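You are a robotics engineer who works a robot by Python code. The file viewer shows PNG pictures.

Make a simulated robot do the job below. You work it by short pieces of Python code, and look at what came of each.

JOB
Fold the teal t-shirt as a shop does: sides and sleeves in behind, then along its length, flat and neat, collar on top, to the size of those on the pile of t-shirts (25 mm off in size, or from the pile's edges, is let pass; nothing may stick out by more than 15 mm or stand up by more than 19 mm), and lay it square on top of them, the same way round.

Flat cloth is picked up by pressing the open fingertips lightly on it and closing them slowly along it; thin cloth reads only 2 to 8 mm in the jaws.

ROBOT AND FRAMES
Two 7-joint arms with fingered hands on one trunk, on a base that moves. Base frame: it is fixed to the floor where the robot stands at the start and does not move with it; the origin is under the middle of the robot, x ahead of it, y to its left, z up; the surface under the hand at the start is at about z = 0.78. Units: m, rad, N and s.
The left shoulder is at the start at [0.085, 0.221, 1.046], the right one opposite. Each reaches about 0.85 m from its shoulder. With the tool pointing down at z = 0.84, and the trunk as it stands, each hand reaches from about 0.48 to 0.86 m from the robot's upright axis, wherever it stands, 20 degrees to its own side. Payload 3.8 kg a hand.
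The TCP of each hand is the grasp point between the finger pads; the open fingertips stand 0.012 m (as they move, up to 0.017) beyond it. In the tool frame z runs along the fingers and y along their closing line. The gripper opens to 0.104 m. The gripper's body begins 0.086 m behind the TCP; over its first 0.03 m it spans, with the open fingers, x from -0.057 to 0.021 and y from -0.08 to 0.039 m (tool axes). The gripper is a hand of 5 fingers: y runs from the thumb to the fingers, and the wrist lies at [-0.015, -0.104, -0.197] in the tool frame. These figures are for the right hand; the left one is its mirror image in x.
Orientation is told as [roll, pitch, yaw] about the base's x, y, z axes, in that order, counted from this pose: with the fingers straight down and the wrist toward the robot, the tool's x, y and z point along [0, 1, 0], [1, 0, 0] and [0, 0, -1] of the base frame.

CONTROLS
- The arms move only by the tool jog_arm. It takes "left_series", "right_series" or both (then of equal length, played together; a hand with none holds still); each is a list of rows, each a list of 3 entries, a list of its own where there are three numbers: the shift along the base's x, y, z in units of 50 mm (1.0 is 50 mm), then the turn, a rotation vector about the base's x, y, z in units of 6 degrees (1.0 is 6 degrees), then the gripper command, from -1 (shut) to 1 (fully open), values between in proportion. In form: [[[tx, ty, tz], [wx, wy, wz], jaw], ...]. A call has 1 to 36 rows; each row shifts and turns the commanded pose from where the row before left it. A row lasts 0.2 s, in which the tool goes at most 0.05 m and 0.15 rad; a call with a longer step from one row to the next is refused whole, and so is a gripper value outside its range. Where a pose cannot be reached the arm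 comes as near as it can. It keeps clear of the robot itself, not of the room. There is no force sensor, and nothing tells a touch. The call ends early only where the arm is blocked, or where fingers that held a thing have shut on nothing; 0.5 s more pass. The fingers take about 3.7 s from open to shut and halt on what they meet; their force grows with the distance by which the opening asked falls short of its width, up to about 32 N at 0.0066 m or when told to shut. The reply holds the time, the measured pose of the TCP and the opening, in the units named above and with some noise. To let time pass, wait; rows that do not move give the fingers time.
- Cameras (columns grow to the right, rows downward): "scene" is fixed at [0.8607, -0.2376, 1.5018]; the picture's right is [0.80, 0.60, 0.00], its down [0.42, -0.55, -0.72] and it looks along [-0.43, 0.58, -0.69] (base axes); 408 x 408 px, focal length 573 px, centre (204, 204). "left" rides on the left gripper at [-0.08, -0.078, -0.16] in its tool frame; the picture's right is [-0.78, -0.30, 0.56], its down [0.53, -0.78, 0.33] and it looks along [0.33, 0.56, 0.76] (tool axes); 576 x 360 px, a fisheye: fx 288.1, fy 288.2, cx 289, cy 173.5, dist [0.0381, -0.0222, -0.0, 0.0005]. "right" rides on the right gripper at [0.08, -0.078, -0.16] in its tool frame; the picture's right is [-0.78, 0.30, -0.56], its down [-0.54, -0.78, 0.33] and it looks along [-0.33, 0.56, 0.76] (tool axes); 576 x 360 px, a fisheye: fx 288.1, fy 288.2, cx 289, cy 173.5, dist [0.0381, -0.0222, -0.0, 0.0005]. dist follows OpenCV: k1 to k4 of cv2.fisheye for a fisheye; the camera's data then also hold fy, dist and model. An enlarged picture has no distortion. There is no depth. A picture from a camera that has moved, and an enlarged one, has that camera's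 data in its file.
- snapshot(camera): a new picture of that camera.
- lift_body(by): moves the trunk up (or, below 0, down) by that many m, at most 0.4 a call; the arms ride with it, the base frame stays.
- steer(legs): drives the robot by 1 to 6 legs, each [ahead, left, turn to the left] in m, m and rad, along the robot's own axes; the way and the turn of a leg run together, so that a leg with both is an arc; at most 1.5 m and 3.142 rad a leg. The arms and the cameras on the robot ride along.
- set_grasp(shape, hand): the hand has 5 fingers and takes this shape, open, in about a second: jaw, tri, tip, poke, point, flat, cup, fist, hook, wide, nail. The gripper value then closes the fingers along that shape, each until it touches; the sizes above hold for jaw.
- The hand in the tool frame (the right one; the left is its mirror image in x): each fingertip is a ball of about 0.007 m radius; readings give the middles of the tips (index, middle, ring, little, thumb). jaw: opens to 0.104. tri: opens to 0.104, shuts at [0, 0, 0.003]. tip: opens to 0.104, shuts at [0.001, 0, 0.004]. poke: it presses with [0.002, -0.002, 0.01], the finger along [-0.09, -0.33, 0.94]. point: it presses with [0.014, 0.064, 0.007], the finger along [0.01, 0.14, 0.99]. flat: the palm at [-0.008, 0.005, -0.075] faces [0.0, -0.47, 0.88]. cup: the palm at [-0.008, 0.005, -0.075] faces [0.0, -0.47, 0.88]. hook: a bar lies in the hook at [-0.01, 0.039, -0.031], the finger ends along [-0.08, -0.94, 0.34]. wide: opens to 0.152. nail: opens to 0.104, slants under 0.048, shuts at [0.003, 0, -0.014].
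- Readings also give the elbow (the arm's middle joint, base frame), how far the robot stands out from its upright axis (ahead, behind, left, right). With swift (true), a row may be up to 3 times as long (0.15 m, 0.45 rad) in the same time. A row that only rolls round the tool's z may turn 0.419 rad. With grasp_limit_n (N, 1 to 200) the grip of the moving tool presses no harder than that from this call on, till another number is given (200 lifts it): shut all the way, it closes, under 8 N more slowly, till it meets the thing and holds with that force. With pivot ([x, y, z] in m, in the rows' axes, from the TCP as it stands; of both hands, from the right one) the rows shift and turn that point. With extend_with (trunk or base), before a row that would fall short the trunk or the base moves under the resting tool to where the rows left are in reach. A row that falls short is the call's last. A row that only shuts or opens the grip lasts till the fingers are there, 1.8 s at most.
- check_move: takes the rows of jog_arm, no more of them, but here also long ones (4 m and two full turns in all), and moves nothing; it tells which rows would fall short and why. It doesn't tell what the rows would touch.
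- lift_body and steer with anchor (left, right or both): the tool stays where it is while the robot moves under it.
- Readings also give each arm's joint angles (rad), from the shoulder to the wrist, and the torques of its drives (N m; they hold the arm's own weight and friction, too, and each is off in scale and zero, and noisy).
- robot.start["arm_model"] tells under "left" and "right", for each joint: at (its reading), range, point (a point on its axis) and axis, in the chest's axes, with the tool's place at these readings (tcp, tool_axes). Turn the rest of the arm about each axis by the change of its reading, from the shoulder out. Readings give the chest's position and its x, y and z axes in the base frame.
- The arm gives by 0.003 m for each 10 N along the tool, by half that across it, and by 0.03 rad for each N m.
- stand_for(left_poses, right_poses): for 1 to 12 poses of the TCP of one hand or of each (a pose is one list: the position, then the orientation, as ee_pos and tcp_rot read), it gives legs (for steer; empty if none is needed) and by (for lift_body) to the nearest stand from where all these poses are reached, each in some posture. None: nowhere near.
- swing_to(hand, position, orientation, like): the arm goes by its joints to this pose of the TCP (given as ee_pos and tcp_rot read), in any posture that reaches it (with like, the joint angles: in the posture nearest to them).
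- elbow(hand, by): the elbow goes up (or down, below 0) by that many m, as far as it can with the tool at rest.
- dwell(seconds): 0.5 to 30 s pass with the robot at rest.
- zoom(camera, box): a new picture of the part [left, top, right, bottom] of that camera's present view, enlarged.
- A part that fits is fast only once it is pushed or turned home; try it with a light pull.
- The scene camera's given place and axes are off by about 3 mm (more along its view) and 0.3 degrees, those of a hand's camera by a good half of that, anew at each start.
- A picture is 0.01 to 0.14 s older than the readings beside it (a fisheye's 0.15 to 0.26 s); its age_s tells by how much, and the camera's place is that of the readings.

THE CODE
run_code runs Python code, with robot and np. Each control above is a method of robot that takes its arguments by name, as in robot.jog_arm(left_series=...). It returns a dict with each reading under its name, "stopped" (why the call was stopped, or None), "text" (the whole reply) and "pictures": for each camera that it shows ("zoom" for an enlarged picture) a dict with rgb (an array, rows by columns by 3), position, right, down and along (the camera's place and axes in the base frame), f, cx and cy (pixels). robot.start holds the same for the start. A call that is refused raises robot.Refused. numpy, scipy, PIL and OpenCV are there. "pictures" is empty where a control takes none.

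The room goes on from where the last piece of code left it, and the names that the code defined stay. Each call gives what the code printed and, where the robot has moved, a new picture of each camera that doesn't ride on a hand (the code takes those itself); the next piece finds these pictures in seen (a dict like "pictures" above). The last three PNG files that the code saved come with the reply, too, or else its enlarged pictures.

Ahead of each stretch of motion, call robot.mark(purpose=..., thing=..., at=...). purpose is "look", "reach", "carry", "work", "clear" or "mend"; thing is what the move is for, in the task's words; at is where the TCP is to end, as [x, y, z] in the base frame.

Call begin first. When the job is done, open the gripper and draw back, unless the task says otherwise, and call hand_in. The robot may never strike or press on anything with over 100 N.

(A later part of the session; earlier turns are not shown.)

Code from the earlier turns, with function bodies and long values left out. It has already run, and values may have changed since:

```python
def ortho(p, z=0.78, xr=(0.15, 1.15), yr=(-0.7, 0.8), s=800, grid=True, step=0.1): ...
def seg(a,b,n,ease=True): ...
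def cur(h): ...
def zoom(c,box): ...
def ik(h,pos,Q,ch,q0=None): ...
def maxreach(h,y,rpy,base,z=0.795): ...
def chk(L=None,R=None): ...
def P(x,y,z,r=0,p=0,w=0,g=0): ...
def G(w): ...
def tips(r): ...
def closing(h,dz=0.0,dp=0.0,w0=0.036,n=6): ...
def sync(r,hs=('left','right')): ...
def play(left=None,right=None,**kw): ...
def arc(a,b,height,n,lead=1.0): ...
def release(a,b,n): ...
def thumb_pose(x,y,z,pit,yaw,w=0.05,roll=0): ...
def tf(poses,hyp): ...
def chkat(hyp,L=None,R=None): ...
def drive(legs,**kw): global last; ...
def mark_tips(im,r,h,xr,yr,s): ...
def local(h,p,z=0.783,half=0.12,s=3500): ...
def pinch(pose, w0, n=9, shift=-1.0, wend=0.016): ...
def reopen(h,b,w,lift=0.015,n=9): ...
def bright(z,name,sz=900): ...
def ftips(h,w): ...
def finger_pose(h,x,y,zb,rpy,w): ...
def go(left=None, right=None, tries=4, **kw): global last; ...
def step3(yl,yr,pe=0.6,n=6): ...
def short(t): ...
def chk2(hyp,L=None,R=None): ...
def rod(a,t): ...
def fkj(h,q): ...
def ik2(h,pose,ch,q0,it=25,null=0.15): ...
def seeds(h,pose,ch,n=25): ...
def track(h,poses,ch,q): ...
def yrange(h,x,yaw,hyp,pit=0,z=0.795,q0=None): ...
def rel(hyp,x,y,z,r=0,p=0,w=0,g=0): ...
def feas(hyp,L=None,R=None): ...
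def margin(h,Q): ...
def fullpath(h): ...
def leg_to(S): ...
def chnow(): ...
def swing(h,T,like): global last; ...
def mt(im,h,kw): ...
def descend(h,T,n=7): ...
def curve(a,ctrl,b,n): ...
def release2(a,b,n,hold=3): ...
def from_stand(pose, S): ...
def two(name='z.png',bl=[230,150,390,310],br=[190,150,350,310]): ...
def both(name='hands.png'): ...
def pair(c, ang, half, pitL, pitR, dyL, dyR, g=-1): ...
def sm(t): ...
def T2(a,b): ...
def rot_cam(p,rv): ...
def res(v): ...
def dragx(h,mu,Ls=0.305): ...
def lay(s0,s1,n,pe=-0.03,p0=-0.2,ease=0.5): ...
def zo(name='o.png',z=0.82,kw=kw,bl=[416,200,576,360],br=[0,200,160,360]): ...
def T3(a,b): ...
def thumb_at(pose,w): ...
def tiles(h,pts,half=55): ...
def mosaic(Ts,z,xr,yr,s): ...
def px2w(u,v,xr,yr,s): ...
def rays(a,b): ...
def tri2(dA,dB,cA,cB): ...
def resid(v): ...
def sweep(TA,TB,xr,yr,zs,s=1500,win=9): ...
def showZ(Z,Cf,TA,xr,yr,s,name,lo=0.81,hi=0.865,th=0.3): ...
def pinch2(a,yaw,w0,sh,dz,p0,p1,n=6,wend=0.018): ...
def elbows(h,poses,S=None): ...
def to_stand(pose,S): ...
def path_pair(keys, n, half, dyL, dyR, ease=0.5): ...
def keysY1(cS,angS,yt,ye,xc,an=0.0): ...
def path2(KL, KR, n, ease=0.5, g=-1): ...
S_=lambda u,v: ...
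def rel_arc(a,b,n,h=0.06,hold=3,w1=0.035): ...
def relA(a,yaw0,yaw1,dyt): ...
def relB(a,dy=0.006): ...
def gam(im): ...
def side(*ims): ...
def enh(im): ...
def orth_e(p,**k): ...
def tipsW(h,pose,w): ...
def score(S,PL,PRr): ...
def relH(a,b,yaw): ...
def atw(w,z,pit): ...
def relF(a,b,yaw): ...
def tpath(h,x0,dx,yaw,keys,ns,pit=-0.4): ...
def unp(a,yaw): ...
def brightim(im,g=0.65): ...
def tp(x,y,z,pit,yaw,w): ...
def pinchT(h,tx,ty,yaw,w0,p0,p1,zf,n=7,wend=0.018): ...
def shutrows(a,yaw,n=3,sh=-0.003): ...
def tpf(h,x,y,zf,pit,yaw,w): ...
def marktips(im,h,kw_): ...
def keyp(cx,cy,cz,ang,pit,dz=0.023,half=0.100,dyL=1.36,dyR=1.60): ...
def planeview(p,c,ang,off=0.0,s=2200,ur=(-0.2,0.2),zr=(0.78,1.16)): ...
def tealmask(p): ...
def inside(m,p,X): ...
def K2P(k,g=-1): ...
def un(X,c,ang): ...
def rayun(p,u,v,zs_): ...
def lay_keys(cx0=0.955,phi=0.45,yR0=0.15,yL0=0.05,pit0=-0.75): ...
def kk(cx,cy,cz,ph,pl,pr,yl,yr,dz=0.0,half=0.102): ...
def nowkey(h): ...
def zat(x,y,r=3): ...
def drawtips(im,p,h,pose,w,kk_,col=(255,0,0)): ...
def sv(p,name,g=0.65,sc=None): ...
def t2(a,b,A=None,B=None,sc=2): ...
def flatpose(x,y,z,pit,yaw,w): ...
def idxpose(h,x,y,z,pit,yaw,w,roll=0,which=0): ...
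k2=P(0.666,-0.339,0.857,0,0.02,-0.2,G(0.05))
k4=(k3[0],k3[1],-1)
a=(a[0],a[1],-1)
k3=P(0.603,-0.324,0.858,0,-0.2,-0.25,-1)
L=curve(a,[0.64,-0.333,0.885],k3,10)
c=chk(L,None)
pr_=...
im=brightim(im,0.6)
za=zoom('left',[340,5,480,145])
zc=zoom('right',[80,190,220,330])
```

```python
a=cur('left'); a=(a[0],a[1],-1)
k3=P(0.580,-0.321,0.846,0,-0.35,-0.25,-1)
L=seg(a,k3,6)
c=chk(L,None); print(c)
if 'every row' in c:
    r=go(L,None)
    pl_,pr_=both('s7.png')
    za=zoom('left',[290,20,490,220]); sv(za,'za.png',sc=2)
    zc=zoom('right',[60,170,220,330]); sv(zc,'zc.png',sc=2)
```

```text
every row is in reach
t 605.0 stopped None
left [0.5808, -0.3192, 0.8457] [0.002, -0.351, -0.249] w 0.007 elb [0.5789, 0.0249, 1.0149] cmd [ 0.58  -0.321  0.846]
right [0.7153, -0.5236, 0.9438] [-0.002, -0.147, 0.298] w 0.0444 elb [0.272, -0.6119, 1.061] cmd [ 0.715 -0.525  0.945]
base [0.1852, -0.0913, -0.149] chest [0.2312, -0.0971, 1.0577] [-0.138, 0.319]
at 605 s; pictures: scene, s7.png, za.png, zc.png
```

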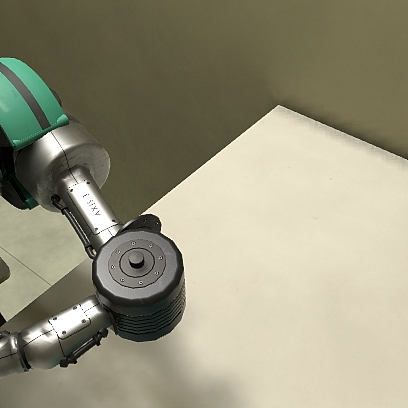

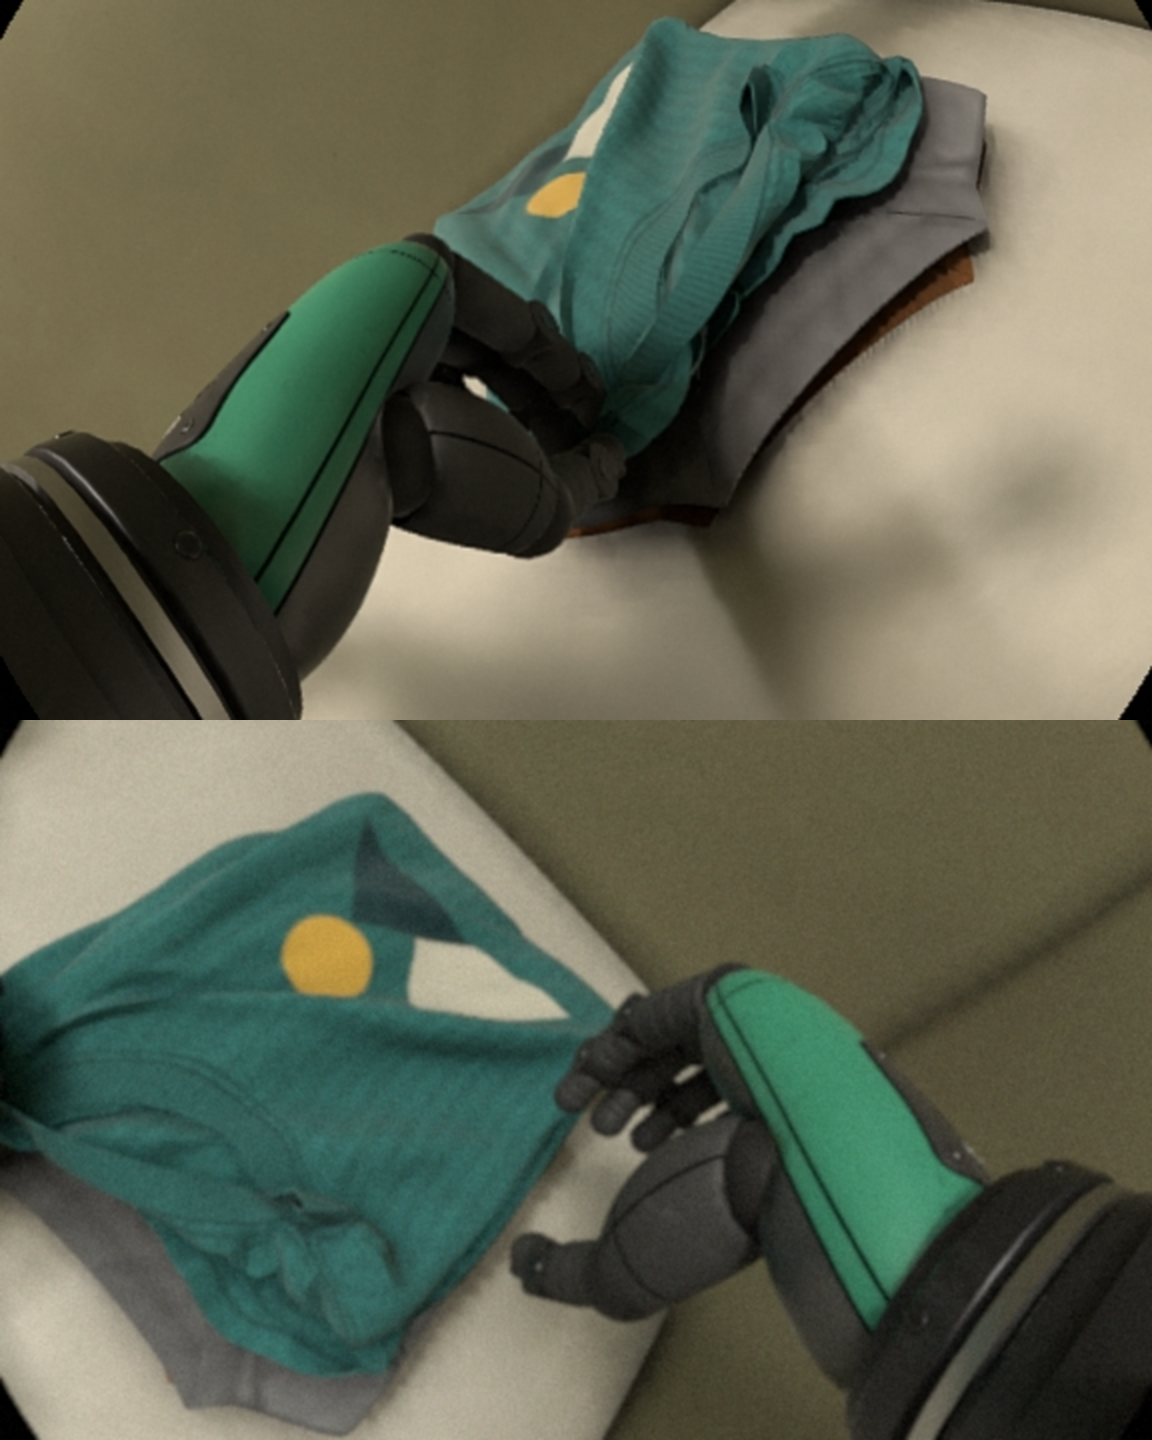

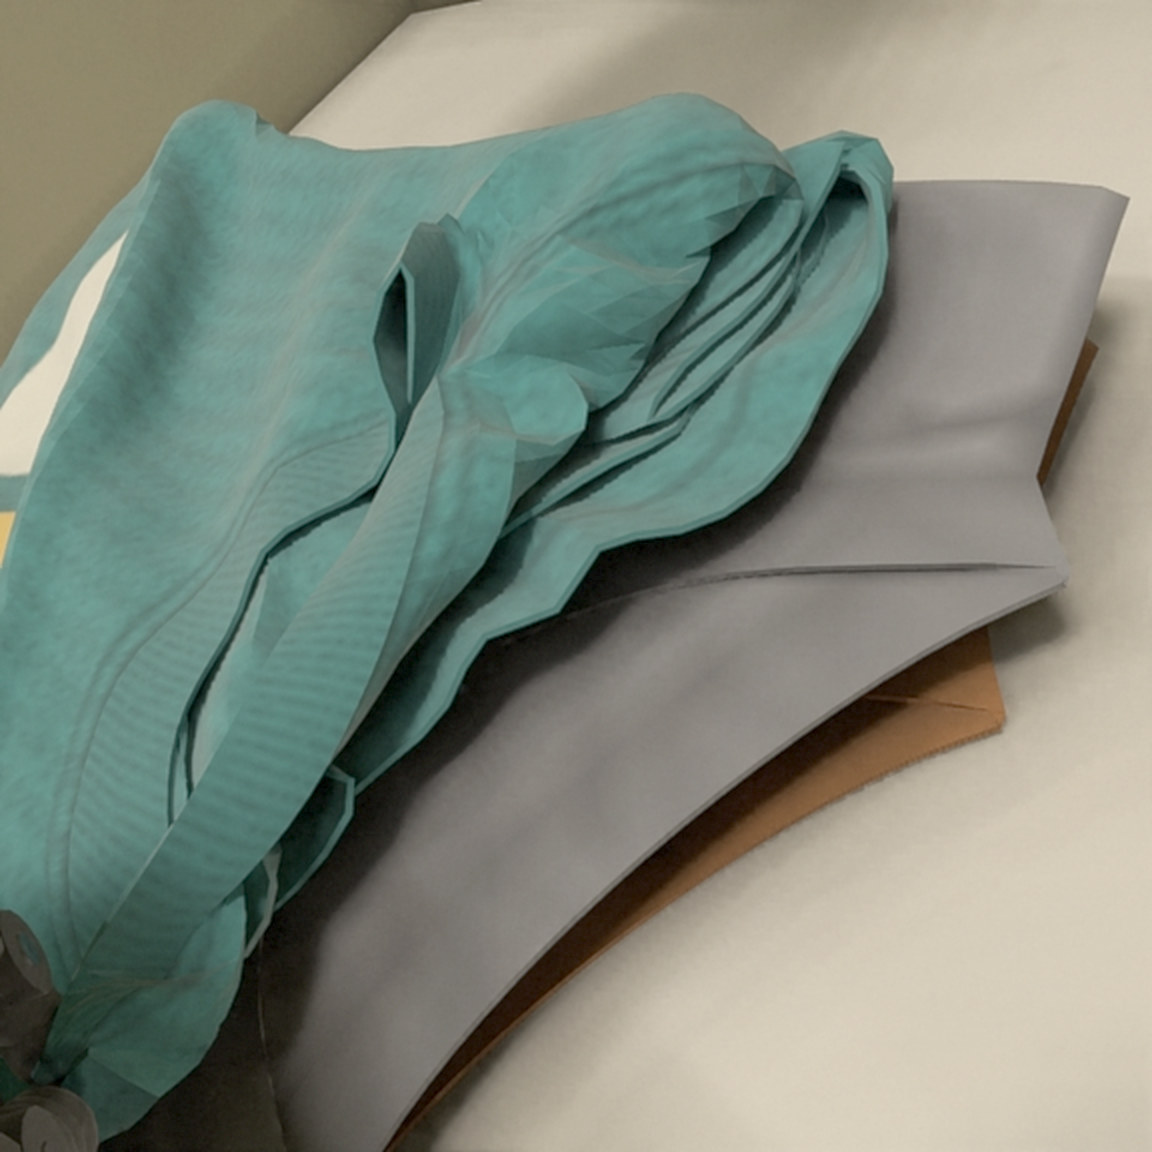

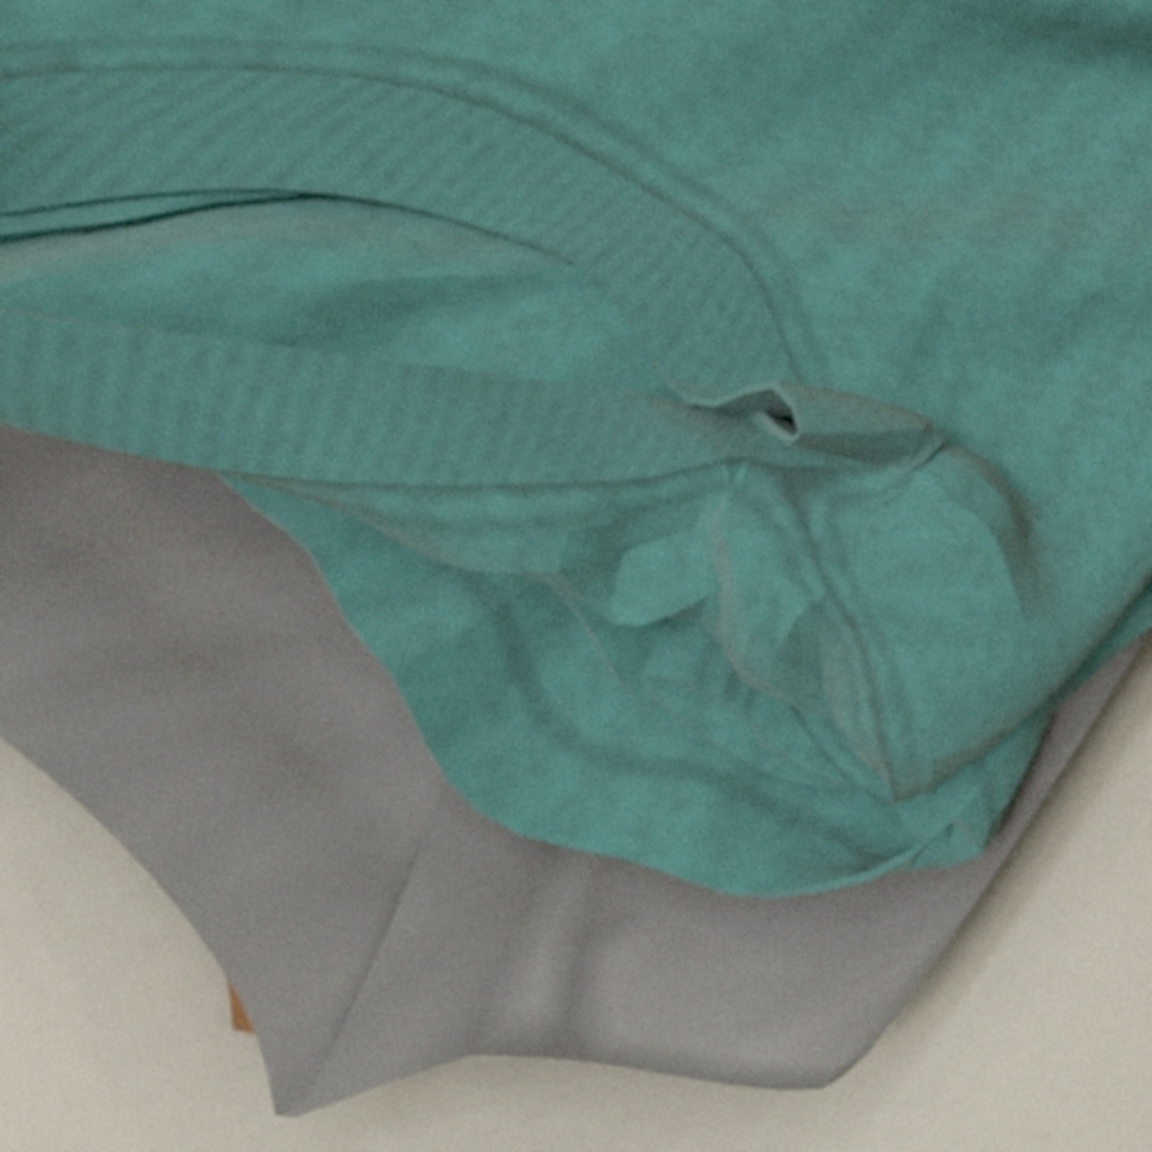

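```python
for nm,a,b in [('rib edge near tip',(700,410),(400,430)),('loop top',(793,432),(402,270)),('loop back',(778,385),(378,320)),('loop right',(935,440),(440,218)),('rib seam end',(740,470),(440,378)),('bulge',(620,620),(585,425)),('front rib kink',(575,265),(268,555)),('front rib in',(680,392),(380,475)),('corner',(895,800),(790,175)),('seam',(815,520),(490,290)),('lip',(550,575),(515,490))]:
    print(nm,t2(a,b,zc,za))
for uv in [(385,470),(350,545),(300,625),(250,705),(190,800)]:
    # back rib's free edge: intersect with the right picture's edge line
    best=None
    for u in range(0,720,10):
        v=np.interp(u,[0,300,480,640,720],[305,345,375,395,415])
        p,e=t2((u,v),uv,zc,za)
        if best is None or e[0]<best[1]: best=(p,e[0],u)
    print('edge',uv,best)
```

```text
rib edge near tip (array([ 0.6703, -0.456 ,  0.8397]), [0.0001, 0.0001])
loop top (array([ 0.6692, -0.4705,  0.8654]), [0.0004, 0.0004])
loop back (array([ 0.6746, -0.4636,  0.8592]), [0.0011, 0.0011])
loop right (array([ 0.6848, -0.4882,  0.8612]), [0.0009, 0.0009])
rib seam end (array([ 0.667 , -0.4675,  0.8435]), [0.0009, 0.0009])
bulge (array([ 0.6421, -0.4737,  0.8295]), [0.0007, 0.0007])
front rib kink (array([ 0.675 , -0.4222,  0.8364]), [0.0005, 0.0005])
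front rib in (array([ 0.6726, -0.4499,  0.8334]), [0.0009, 0.0009])
corner (array([ 0.647 , -0.5275,  0.8364]), [0.001, 0.001])
seam (array([ 0.6667, -0.4829,  0.8505]), [0.0003, 0.0003])
lip (array([ 0.6416, -0.459 ,  0.8287]), [0.0013, 0.0013])
edge (385, 470) (array([ 0.6674, -0.4485,  0.8368]), 0.0001, 650)
edge (350, 545) (array([ 0.6548, -0.431 ,  0.8369]), 0.0001, 500)
edge (300, 625) (array([ 0.6407, -0.4112,  0.8399]), 0.0001, 310)
edge (250, 705) (array([ 0.6259, -0.3928,  0.8439]), 0.0, 90)
edge (190, 800) (array([ 0.623 , -0.378 ,  0.8369]), 0.0048, 0)
at 605 s; pictures: none, as the robot has not moved
```

```python
a=cur('left'); a=(a[0],a[1],-1)
print(tipsW('left',a,0.007))
k0=P(0.582,-0.322,0.836,0,-0.3,-0.25,-1)
t0=tipsW('left',k0,0.007)[0]; print(t0)
k1=idxpose('left',t0[0],t0[1],0.8345,-0.15,-0.25,0.024)
k2=idxpose('left',0.575,t0[1]+0.002,0.829,-0.06,-0.25,0.028)
k3=idxpose('left',0.556,t0[1]+0.004,0.828,-0.05,-0.25,0.03)
k4=idxpose('left',0.552,t0[1]+0.012,0.87,-0.05,-0.3,0.036)
k5=P(0.64,-0.235,0.97,0,-0.12,-0.55,G(0.045))
for k,w in ((k1,0.024),(k2,0.028),(k3,0.03)): print(np.round(tipsW('left',k,w),3).tolist())
L=seg(a,k0,3)+seg(k0,k1,4,ease=False)+seg(k1,k2,2,ease=False)+seg(k2,k3,2,ease=False)+[k3]+seg(k3,k4,3)+seg(k4,k5,7)
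c=chk(L,None); print(c)
if 'every row' in c:
    robot.mark(purpose='clear',thing="teal t-shirt: let go of the left collar tip",at=[0.64,-0.235,0.97])
    r=go(L,None)
    pl_,pr_=both('s8.png')
    im=ortho(pl_,z=0.836,xr=(0.54,1.0),yr=(-0.6,-0.2),s=2400,step=0.05); im=brightim(im,0.7); im.save('o1.png')
    za=zoom('left',[350,60,550,290]); sv(za,'za.png',sc=2)
```

```text
[[ 0.5894 -0.3296  0.8458]
 [ 0.5936 -0.3131  0.8458]
 [ 0.5965 -0.2963  0.8496]
 [ 0.5989 -0.2815  0.8619]
 [ 0.5714 -0.3188  0.8396]]
[ 0.5914 -0.3306  0.8353]
[[0.591, -0.331, 0.834], [0.596, -0.314, 0.834], [0.599, -0.297, 0.838], [0.604, -0.283, 0.851], [0.556, -0.315, 0.83]]
[[0.575, -0.329, 0.829], [0.579, -0.312, 0.829], [0.583, -0.296, 0.833], [0.589, -0.282, 0.845], [0.536, -0.312, 0.827]]
[[0.556, -0.327, 0.828], [0.56, -0.31, 0.828], [0.564, -0.294, 0.832], [0.57, -0.28, 0.844], [0.515, -0.31, 0.827]]
every row is in reach
t 610.1 stopped None
left [0.6405, -0.2336, 0.9696] [0.004, -0.124, -0.55] w 0.0448 elb [0.5868, 0.167, 1.095] cmd [ 0.64  -0.235  0.97 ]
right [0.7152, -0.5236, 0.9436] [-0.002, -0.147, 0.298] w 0.0444 elb [0.272, -0.6118, 1.0621] cmd [ 0.715 -0.525  0.945]
base [0.1851, -0.0913, -0.149] chest [0.2305, -0.0972, 1.0587] [-0.138, 0.319]
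at 610 s; pictures: scene, s8.png, o1.png, za.png
```

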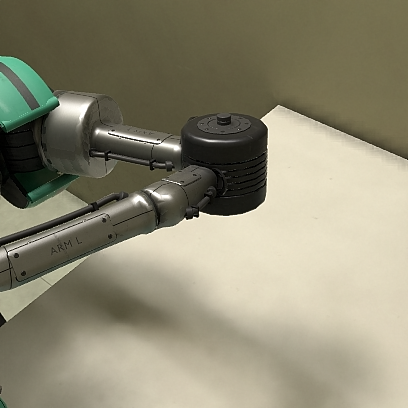

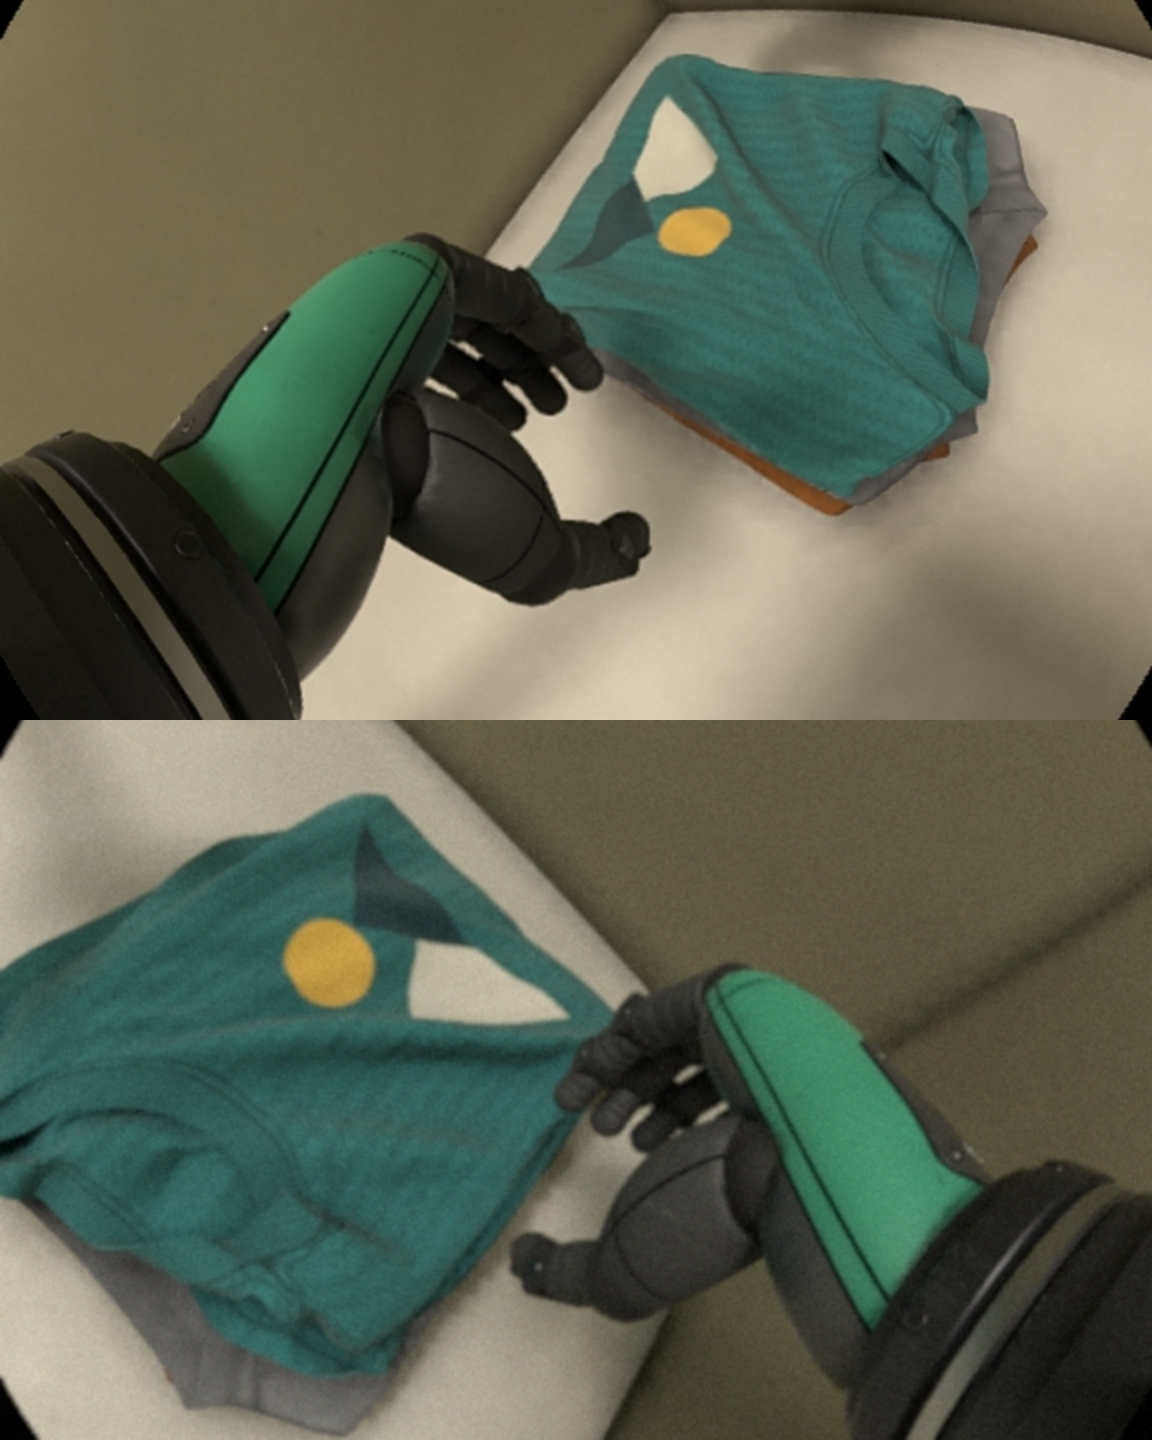

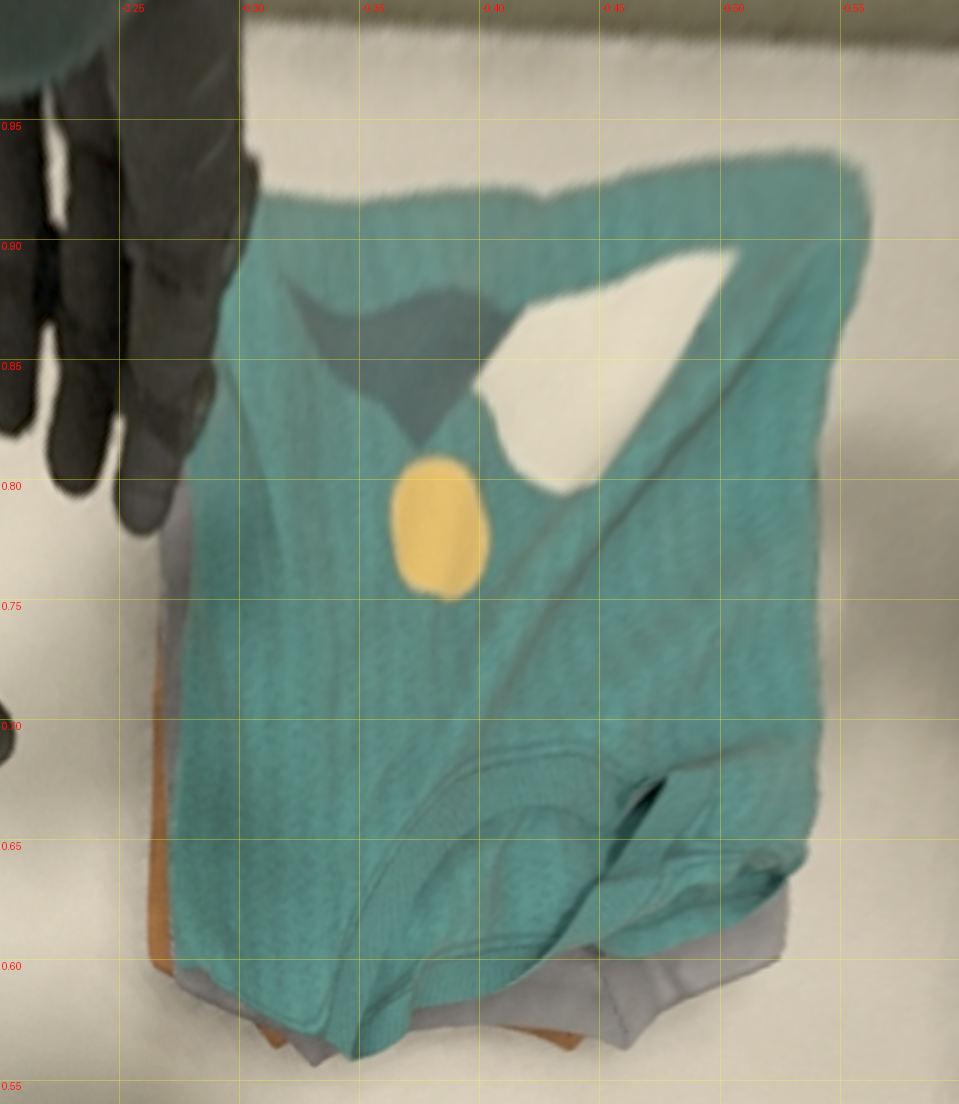

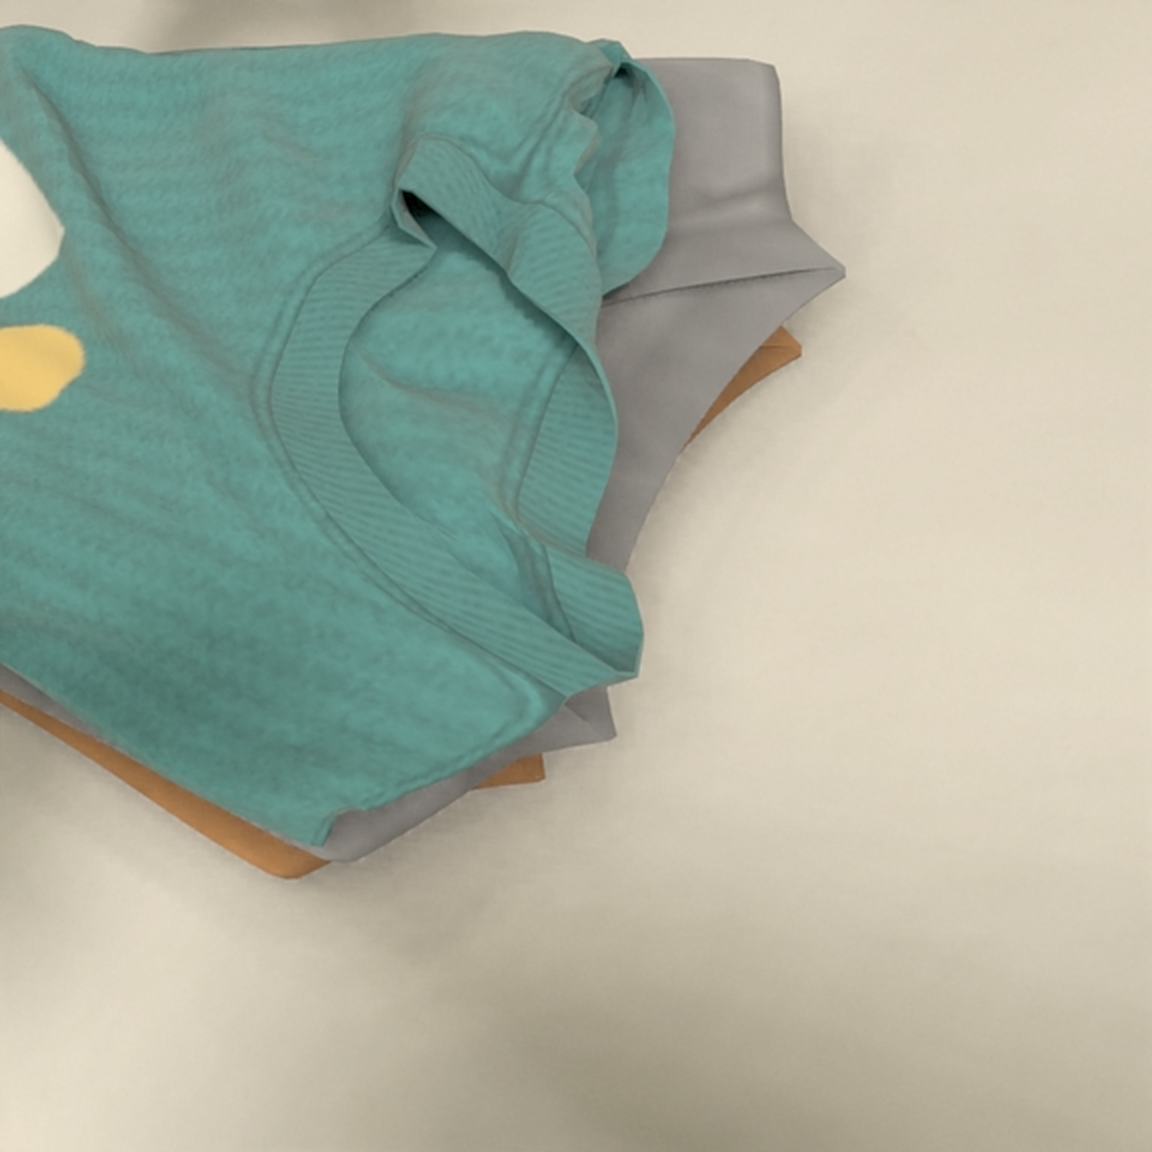

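```python
za=zoom('left',[410,35,510,150]); sv(za,'za.png',sc=2)
zc=zoom('right',[50,195,210,345]); sv(zc,'zc.png',sc=2)
```

```text
at 610 s; pictures: za.png, zc.png
```

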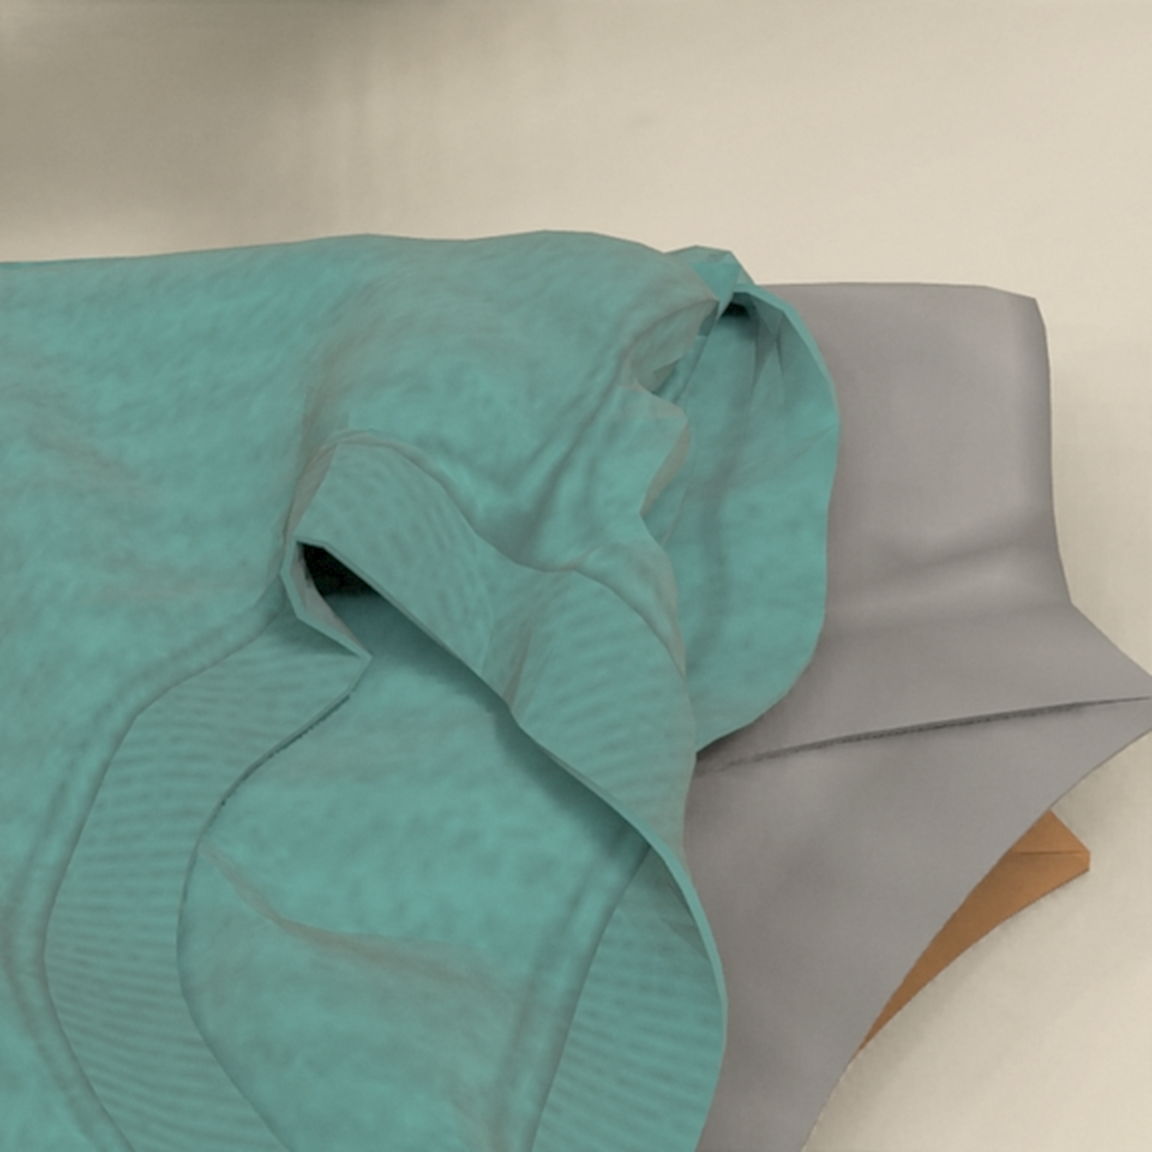

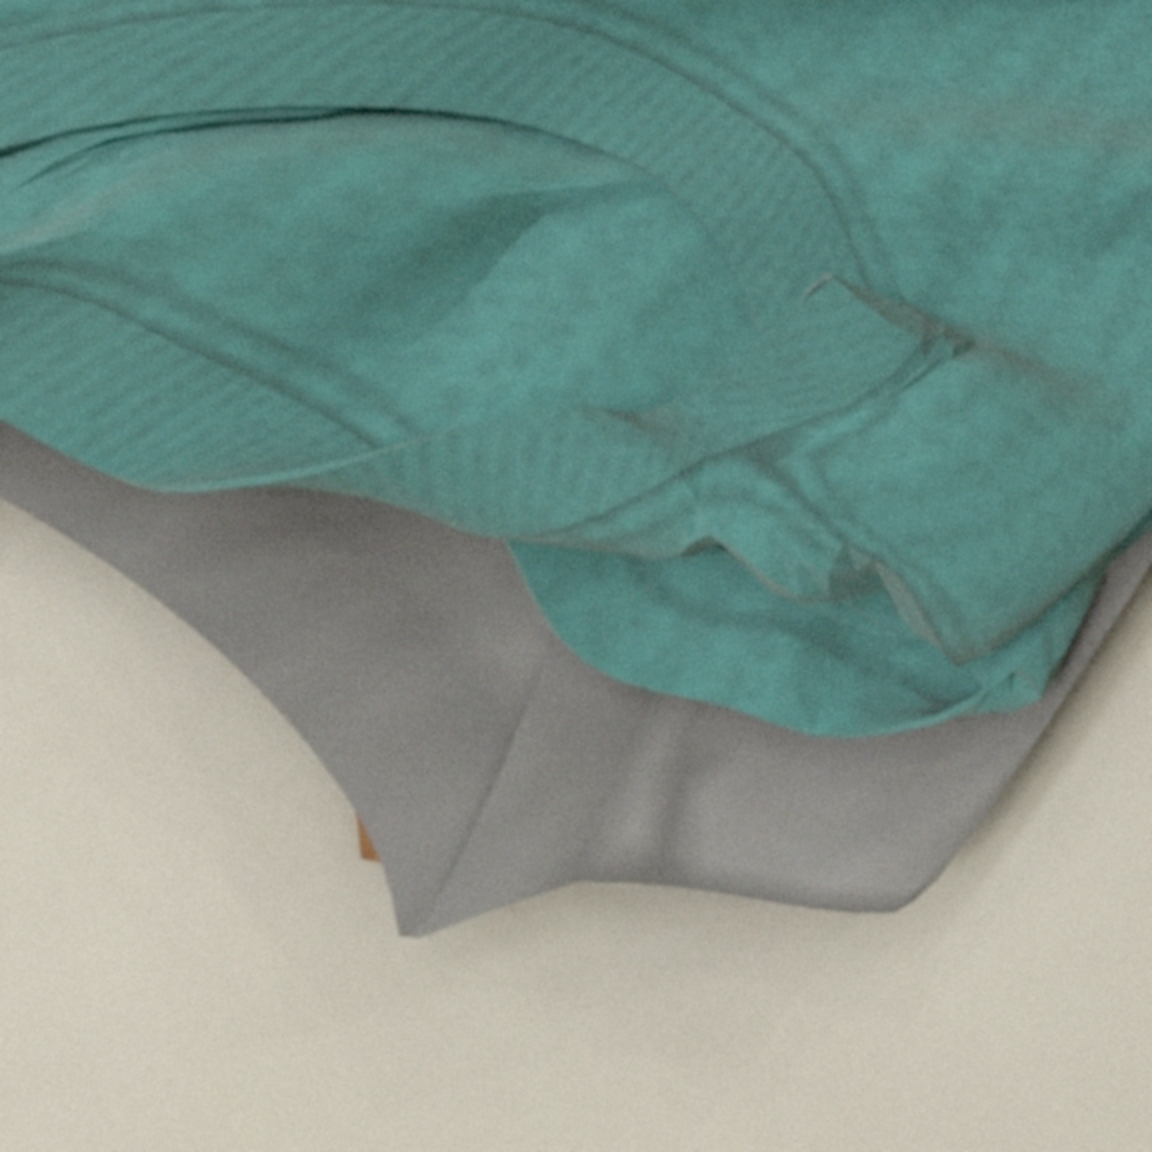

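```python
for nm,a,b in [('tip',(590,405),(505,700)),('rib seam end',(750,450),(535,565)),('loop top',(828,275),(298,540)),('loop right',(945,330),(335,445)),('rib in',(755,325),(370,658)),('corner',(960,660),(720,298)),('seam kink',(870,555),(625,375)),('lip',(700,545),(645,520)),('lip2',(810,600),(688,430)),('rib stand',(400,445),(650,840)),('rib stand2',(250,490),(725,1000)),('hem',(620,675),(800,690))]:
    print(nm,t2(a,b,zc,za))
```

```text
tip (array([ 0.6354, -0.4498,  0.8378]), [0.0027, 0.0027])
rib seam end (array([ 0.6442, -0.4742,  0.8374]), [0.0044, 0.0044])
loop top (array([ 0.6683, -0.4605,  0.8577]), [0.0037, 0.0037])
loop right (array([ 0.6755, -0.4826,  0.8532]), [0.0048, 0.0048])
rib in (array([ 0.6602, -0.4573,  0.8345]), [0.0042, 0.0042])
corner (array([ 0.6431, -0.5294,  0.8323]), [0.0039, 0.0039])
seam kink (array([ 0.6432, -0.502 ,  0.8461]), [0.0038, 0.0038])
lip (array([ 0.6302, -0.4799,  0.8414]), [0.0028, 0.0028])
lip2 (array([ 0.6346, -0.5005,  0.8364]), [0.0035, 0.0035])
rib stand (array([ 0.6139, -0.4355,  0.8282]), [0.0054, 0.0054])
rib stand2 (array([ 0.6   , -0.4238,  0.8087]), [0.005, 0.005])
hem (array([ 0.6148, -0.4877,  0.7946]), [0.0029, 0.0029])
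at 610 s; pictures: none, as the robot has not moved
```

```python
a=cur('right')
w0=0.036
k1=idxpose('right',0.661,-0.473,0.875,-0.05,0.0,w0)
k2=idxpose('right',0.660,-0.473,0.843,-0.05,0.0,w0)
print(np.round(tipsW('right',k2,w0),3).tolist(),k2[0])
R=curve(a,[0.645,-0.485,0.93],k1,8)+seg(k1,k2,3)
kp=P(0.598,-0.496,0.845,0,-0.25,0,-1); kw=idxpose('right',0.556,-0.49,0.828,-0.05,0,0.03)
print(chk(None,R+seg(k2,kp,6)+seg(kp,kw,5)))
c=chk(None,R)
if 'every row' in c:
    robot.mark(purpose='reach',thing="teal t-shirt: right shoulder edge by the collar",at=[0.64,-0.479,0.845])
    r=go(None,R)
    pl_,pr_=both('s9.png')
    za=zoom('left',[410,35,520,150]); sv(za,'za.png',sc=2)
    zc=zoom('right',[190,140,340,300]); sv(zc,'zc.png',sc=2)
```

```text
[[0.66, -0.473, 0.843], [0.66, -0.49, 0.843], [0.66, -0.507, 0.847], [0.662, -0.522, 0.859], [0.61, -0.479, 0.841]] [ 0.6348 -0.479   0.8457]
every row is in reach
t 612.7 stopped None
left [0.6405, -0.2336, 0.9693] [0.004, -0.124, -0.55] w 0.0448 elb [0.587, 0.1659, 1.0949] cmd [ 0.64  -0.235  0.97 ]
right [0.6348, -0.4774, 0.8447] [-0.003, -0.052, 0.002] w 0.0362 elb [0.2141, -0.6139, 1.047] cmd [ 0.6348 -0.479   0.8457]
base [0.1851, -0.0913, -0.149] chest [0.2306, -0.0971, 1.0587] [-0.138, 0.319]
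at 613 s; pictures: scene, s9.png, za.png, zc.png
```

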